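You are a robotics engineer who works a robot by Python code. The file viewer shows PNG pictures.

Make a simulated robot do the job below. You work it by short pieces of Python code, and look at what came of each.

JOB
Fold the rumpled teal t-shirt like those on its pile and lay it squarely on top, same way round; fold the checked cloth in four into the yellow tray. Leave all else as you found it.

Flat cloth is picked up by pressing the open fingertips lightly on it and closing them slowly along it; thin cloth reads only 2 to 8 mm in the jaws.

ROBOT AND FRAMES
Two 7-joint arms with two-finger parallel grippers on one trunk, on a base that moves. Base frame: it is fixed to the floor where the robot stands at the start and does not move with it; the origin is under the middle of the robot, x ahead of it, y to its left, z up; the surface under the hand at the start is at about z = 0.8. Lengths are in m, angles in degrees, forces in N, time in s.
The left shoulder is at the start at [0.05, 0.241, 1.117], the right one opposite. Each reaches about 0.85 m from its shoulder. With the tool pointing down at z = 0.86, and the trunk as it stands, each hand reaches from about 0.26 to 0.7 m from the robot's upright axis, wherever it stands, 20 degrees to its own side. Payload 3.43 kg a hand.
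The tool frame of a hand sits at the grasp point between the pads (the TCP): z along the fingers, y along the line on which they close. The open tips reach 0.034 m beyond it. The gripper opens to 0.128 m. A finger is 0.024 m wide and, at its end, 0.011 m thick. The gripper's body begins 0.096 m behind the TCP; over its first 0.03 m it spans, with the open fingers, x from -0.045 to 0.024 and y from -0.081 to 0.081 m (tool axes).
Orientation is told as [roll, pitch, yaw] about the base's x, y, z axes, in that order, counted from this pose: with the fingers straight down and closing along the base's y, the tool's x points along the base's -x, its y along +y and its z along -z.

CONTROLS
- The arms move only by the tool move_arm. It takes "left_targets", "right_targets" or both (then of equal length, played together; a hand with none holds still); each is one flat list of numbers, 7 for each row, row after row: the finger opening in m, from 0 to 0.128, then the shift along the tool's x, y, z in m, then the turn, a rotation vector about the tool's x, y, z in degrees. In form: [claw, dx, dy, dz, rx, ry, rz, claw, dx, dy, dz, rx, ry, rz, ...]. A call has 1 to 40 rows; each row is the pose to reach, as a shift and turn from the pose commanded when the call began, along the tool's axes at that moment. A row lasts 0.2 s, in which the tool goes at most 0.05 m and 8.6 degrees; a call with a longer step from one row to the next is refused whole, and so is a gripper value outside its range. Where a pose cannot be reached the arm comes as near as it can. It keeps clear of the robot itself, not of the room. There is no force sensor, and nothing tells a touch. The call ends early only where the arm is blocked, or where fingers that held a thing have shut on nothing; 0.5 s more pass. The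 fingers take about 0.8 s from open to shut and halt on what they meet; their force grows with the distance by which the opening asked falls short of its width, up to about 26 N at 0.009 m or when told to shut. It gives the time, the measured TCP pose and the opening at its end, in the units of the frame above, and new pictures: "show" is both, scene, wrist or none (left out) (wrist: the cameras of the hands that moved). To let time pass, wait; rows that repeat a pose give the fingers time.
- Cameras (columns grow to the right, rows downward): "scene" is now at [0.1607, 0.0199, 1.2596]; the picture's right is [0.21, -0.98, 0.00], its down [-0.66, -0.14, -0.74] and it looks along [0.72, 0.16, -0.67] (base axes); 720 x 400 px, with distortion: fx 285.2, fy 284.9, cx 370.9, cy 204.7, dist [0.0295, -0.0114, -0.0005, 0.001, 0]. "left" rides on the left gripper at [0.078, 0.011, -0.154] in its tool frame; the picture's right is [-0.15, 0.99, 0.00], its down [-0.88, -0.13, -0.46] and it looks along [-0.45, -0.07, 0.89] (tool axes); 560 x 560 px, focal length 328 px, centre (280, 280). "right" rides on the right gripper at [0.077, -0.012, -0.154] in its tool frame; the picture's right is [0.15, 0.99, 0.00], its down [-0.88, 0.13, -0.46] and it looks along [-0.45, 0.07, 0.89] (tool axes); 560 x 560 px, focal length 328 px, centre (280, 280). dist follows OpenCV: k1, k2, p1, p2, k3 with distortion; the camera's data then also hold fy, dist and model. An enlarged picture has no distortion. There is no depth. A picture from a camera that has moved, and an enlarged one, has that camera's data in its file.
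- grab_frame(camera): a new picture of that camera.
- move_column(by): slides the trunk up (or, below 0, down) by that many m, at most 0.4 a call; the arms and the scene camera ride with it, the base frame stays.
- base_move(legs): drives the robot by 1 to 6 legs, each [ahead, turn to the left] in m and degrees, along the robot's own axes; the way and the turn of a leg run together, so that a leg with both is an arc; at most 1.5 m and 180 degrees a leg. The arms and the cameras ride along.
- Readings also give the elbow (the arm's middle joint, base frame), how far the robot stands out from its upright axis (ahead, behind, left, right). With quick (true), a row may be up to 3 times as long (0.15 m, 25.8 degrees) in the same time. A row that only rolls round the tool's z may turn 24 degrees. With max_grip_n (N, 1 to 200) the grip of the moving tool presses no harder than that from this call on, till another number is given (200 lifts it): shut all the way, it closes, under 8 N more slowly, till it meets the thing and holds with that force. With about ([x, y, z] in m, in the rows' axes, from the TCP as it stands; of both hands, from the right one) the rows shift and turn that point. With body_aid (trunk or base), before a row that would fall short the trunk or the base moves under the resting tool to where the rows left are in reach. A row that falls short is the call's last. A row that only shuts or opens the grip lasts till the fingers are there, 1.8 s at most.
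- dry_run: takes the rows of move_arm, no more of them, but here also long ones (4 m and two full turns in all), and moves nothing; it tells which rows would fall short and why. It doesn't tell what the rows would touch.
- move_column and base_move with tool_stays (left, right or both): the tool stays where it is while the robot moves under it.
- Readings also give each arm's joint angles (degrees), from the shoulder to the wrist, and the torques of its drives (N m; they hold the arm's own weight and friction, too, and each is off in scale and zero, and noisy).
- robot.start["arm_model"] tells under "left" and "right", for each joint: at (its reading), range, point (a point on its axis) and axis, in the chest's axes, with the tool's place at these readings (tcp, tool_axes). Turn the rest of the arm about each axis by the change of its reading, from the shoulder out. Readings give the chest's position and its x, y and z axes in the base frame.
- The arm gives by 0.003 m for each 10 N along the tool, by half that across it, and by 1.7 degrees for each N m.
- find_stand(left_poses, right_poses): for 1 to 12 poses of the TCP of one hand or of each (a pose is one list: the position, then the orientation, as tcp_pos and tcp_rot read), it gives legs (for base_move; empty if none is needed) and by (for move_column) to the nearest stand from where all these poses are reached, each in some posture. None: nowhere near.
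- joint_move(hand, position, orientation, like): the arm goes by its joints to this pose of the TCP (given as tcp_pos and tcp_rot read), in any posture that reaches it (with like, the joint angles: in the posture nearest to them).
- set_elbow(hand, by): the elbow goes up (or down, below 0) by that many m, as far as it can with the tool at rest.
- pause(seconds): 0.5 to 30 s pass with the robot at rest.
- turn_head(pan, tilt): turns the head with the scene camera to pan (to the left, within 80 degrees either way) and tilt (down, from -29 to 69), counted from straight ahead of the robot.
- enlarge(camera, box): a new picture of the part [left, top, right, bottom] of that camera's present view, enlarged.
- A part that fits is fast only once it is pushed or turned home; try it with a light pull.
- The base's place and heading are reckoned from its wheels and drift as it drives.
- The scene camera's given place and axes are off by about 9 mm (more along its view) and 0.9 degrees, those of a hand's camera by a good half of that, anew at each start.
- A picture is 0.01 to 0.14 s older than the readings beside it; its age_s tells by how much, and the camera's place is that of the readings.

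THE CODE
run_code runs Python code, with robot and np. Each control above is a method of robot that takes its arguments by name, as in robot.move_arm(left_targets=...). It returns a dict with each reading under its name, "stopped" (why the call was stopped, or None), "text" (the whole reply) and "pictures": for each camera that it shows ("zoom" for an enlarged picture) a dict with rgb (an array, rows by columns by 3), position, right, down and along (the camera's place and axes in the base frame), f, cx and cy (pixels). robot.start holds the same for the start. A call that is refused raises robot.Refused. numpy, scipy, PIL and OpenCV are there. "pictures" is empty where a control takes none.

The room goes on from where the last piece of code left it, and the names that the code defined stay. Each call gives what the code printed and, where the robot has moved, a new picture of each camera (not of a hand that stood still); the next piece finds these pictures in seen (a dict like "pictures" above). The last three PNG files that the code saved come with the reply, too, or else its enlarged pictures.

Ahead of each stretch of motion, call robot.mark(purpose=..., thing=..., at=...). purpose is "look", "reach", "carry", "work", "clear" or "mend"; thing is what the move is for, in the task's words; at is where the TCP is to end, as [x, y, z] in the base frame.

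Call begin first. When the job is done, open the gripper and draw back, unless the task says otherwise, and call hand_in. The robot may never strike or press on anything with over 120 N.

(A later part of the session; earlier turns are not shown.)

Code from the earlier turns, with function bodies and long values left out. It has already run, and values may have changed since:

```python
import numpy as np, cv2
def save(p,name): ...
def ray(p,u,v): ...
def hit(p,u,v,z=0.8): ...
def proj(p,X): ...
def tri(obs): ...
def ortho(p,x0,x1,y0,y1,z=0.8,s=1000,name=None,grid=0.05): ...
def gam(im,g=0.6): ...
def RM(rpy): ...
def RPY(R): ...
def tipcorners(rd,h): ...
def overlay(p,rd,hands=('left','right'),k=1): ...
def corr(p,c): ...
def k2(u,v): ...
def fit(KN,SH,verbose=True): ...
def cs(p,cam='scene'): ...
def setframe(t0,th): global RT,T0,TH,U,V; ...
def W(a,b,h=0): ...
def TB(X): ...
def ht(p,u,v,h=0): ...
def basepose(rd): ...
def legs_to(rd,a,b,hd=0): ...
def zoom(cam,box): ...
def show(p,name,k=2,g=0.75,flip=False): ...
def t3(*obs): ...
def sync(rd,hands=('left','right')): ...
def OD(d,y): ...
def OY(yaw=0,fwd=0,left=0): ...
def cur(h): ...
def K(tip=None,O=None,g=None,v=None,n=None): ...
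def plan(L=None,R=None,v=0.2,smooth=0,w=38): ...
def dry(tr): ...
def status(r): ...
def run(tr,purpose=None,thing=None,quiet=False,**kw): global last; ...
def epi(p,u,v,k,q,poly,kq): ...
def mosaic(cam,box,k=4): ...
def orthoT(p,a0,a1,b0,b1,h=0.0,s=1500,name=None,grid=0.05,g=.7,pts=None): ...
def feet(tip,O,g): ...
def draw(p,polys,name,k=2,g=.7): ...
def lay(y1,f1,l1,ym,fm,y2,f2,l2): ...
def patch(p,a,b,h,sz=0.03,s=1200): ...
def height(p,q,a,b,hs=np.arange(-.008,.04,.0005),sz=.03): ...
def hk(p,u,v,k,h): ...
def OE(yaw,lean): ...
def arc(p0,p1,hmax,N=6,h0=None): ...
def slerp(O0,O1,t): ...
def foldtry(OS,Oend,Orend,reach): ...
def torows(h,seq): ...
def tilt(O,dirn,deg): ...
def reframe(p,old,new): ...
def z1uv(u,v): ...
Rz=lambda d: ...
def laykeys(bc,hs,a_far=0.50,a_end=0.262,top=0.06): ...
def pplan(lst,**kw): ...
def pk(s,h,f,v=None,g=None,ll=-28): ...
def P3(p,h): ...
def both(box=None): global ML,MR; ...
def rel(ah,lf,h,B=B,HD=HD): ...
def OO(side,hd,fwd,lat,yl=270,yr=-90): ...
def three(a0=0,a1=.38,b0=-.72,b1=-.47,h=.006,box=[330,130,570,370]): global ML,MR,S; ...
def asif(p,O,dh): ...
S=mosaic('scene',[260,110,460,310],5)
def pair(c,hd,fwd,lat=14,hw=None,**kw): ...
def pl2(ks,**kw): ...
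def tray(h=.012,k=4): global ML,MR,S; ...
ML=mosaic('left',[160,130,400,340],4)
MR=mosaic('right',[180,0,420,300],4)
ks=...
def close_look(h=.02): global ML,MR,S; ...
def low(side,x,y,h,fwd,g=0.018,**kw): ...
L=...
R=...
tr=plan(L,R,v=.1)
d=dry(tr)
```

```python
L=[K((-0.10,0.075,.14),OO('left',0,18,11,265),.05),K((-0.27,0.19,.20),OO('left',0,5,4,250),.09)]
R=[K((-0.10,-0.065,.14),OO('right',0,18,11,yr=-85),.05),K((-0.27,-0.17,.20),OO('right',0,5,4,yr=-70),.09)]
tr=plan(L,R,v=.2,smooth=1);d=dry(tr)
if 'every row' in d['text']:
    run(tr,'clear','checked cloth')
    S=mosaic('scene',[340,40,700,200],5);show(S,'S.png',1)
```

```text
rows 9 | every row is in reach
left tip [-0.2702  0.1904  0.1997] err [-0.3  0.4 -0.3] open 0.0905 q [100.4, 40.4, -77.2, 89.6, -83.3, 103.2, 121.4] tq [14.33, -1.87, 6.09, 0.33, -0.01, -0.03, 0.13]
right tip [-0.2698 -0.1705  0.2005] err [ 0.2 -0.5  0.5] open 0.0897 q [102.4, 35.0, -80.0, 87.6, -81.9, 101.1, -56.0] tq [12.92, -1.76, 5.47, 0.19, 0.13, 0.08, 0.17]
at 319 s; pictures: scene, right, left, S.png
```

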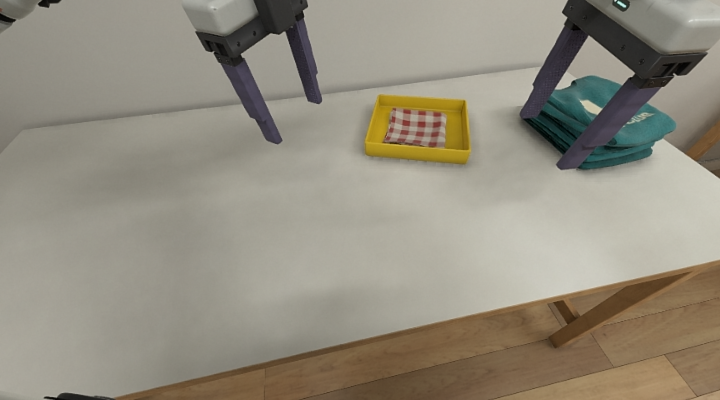

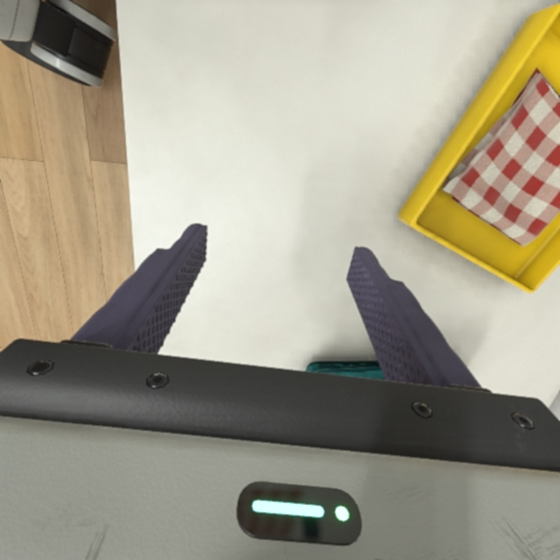

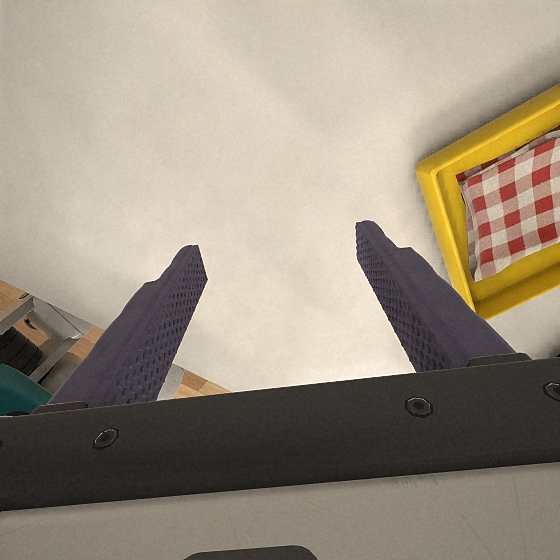

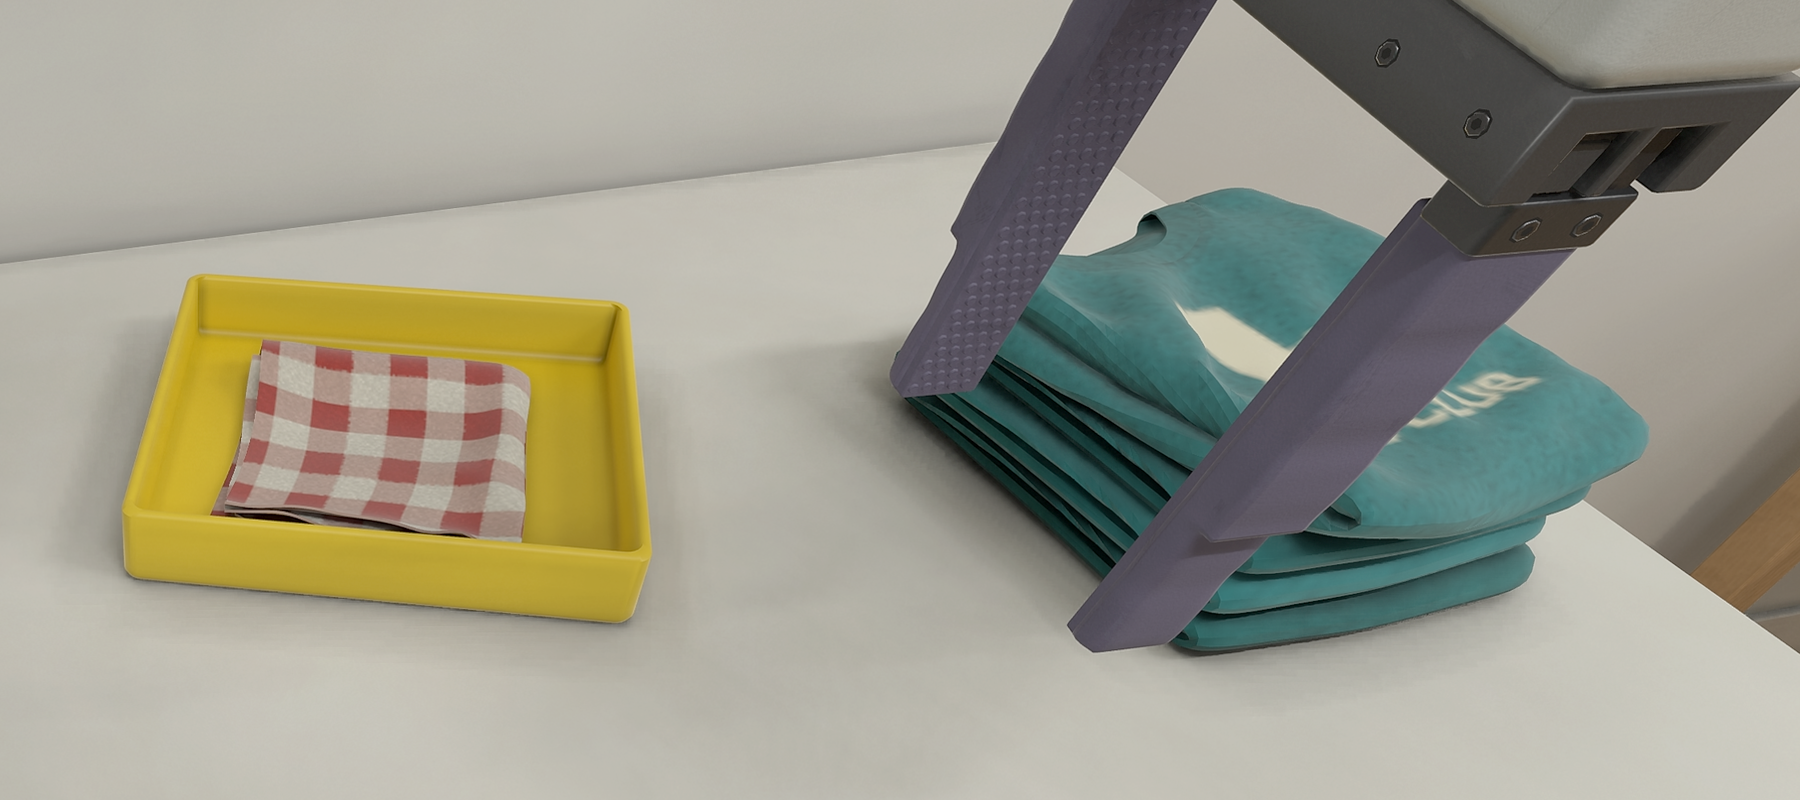

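Request:
hand_in()

```text
Handed in.
```

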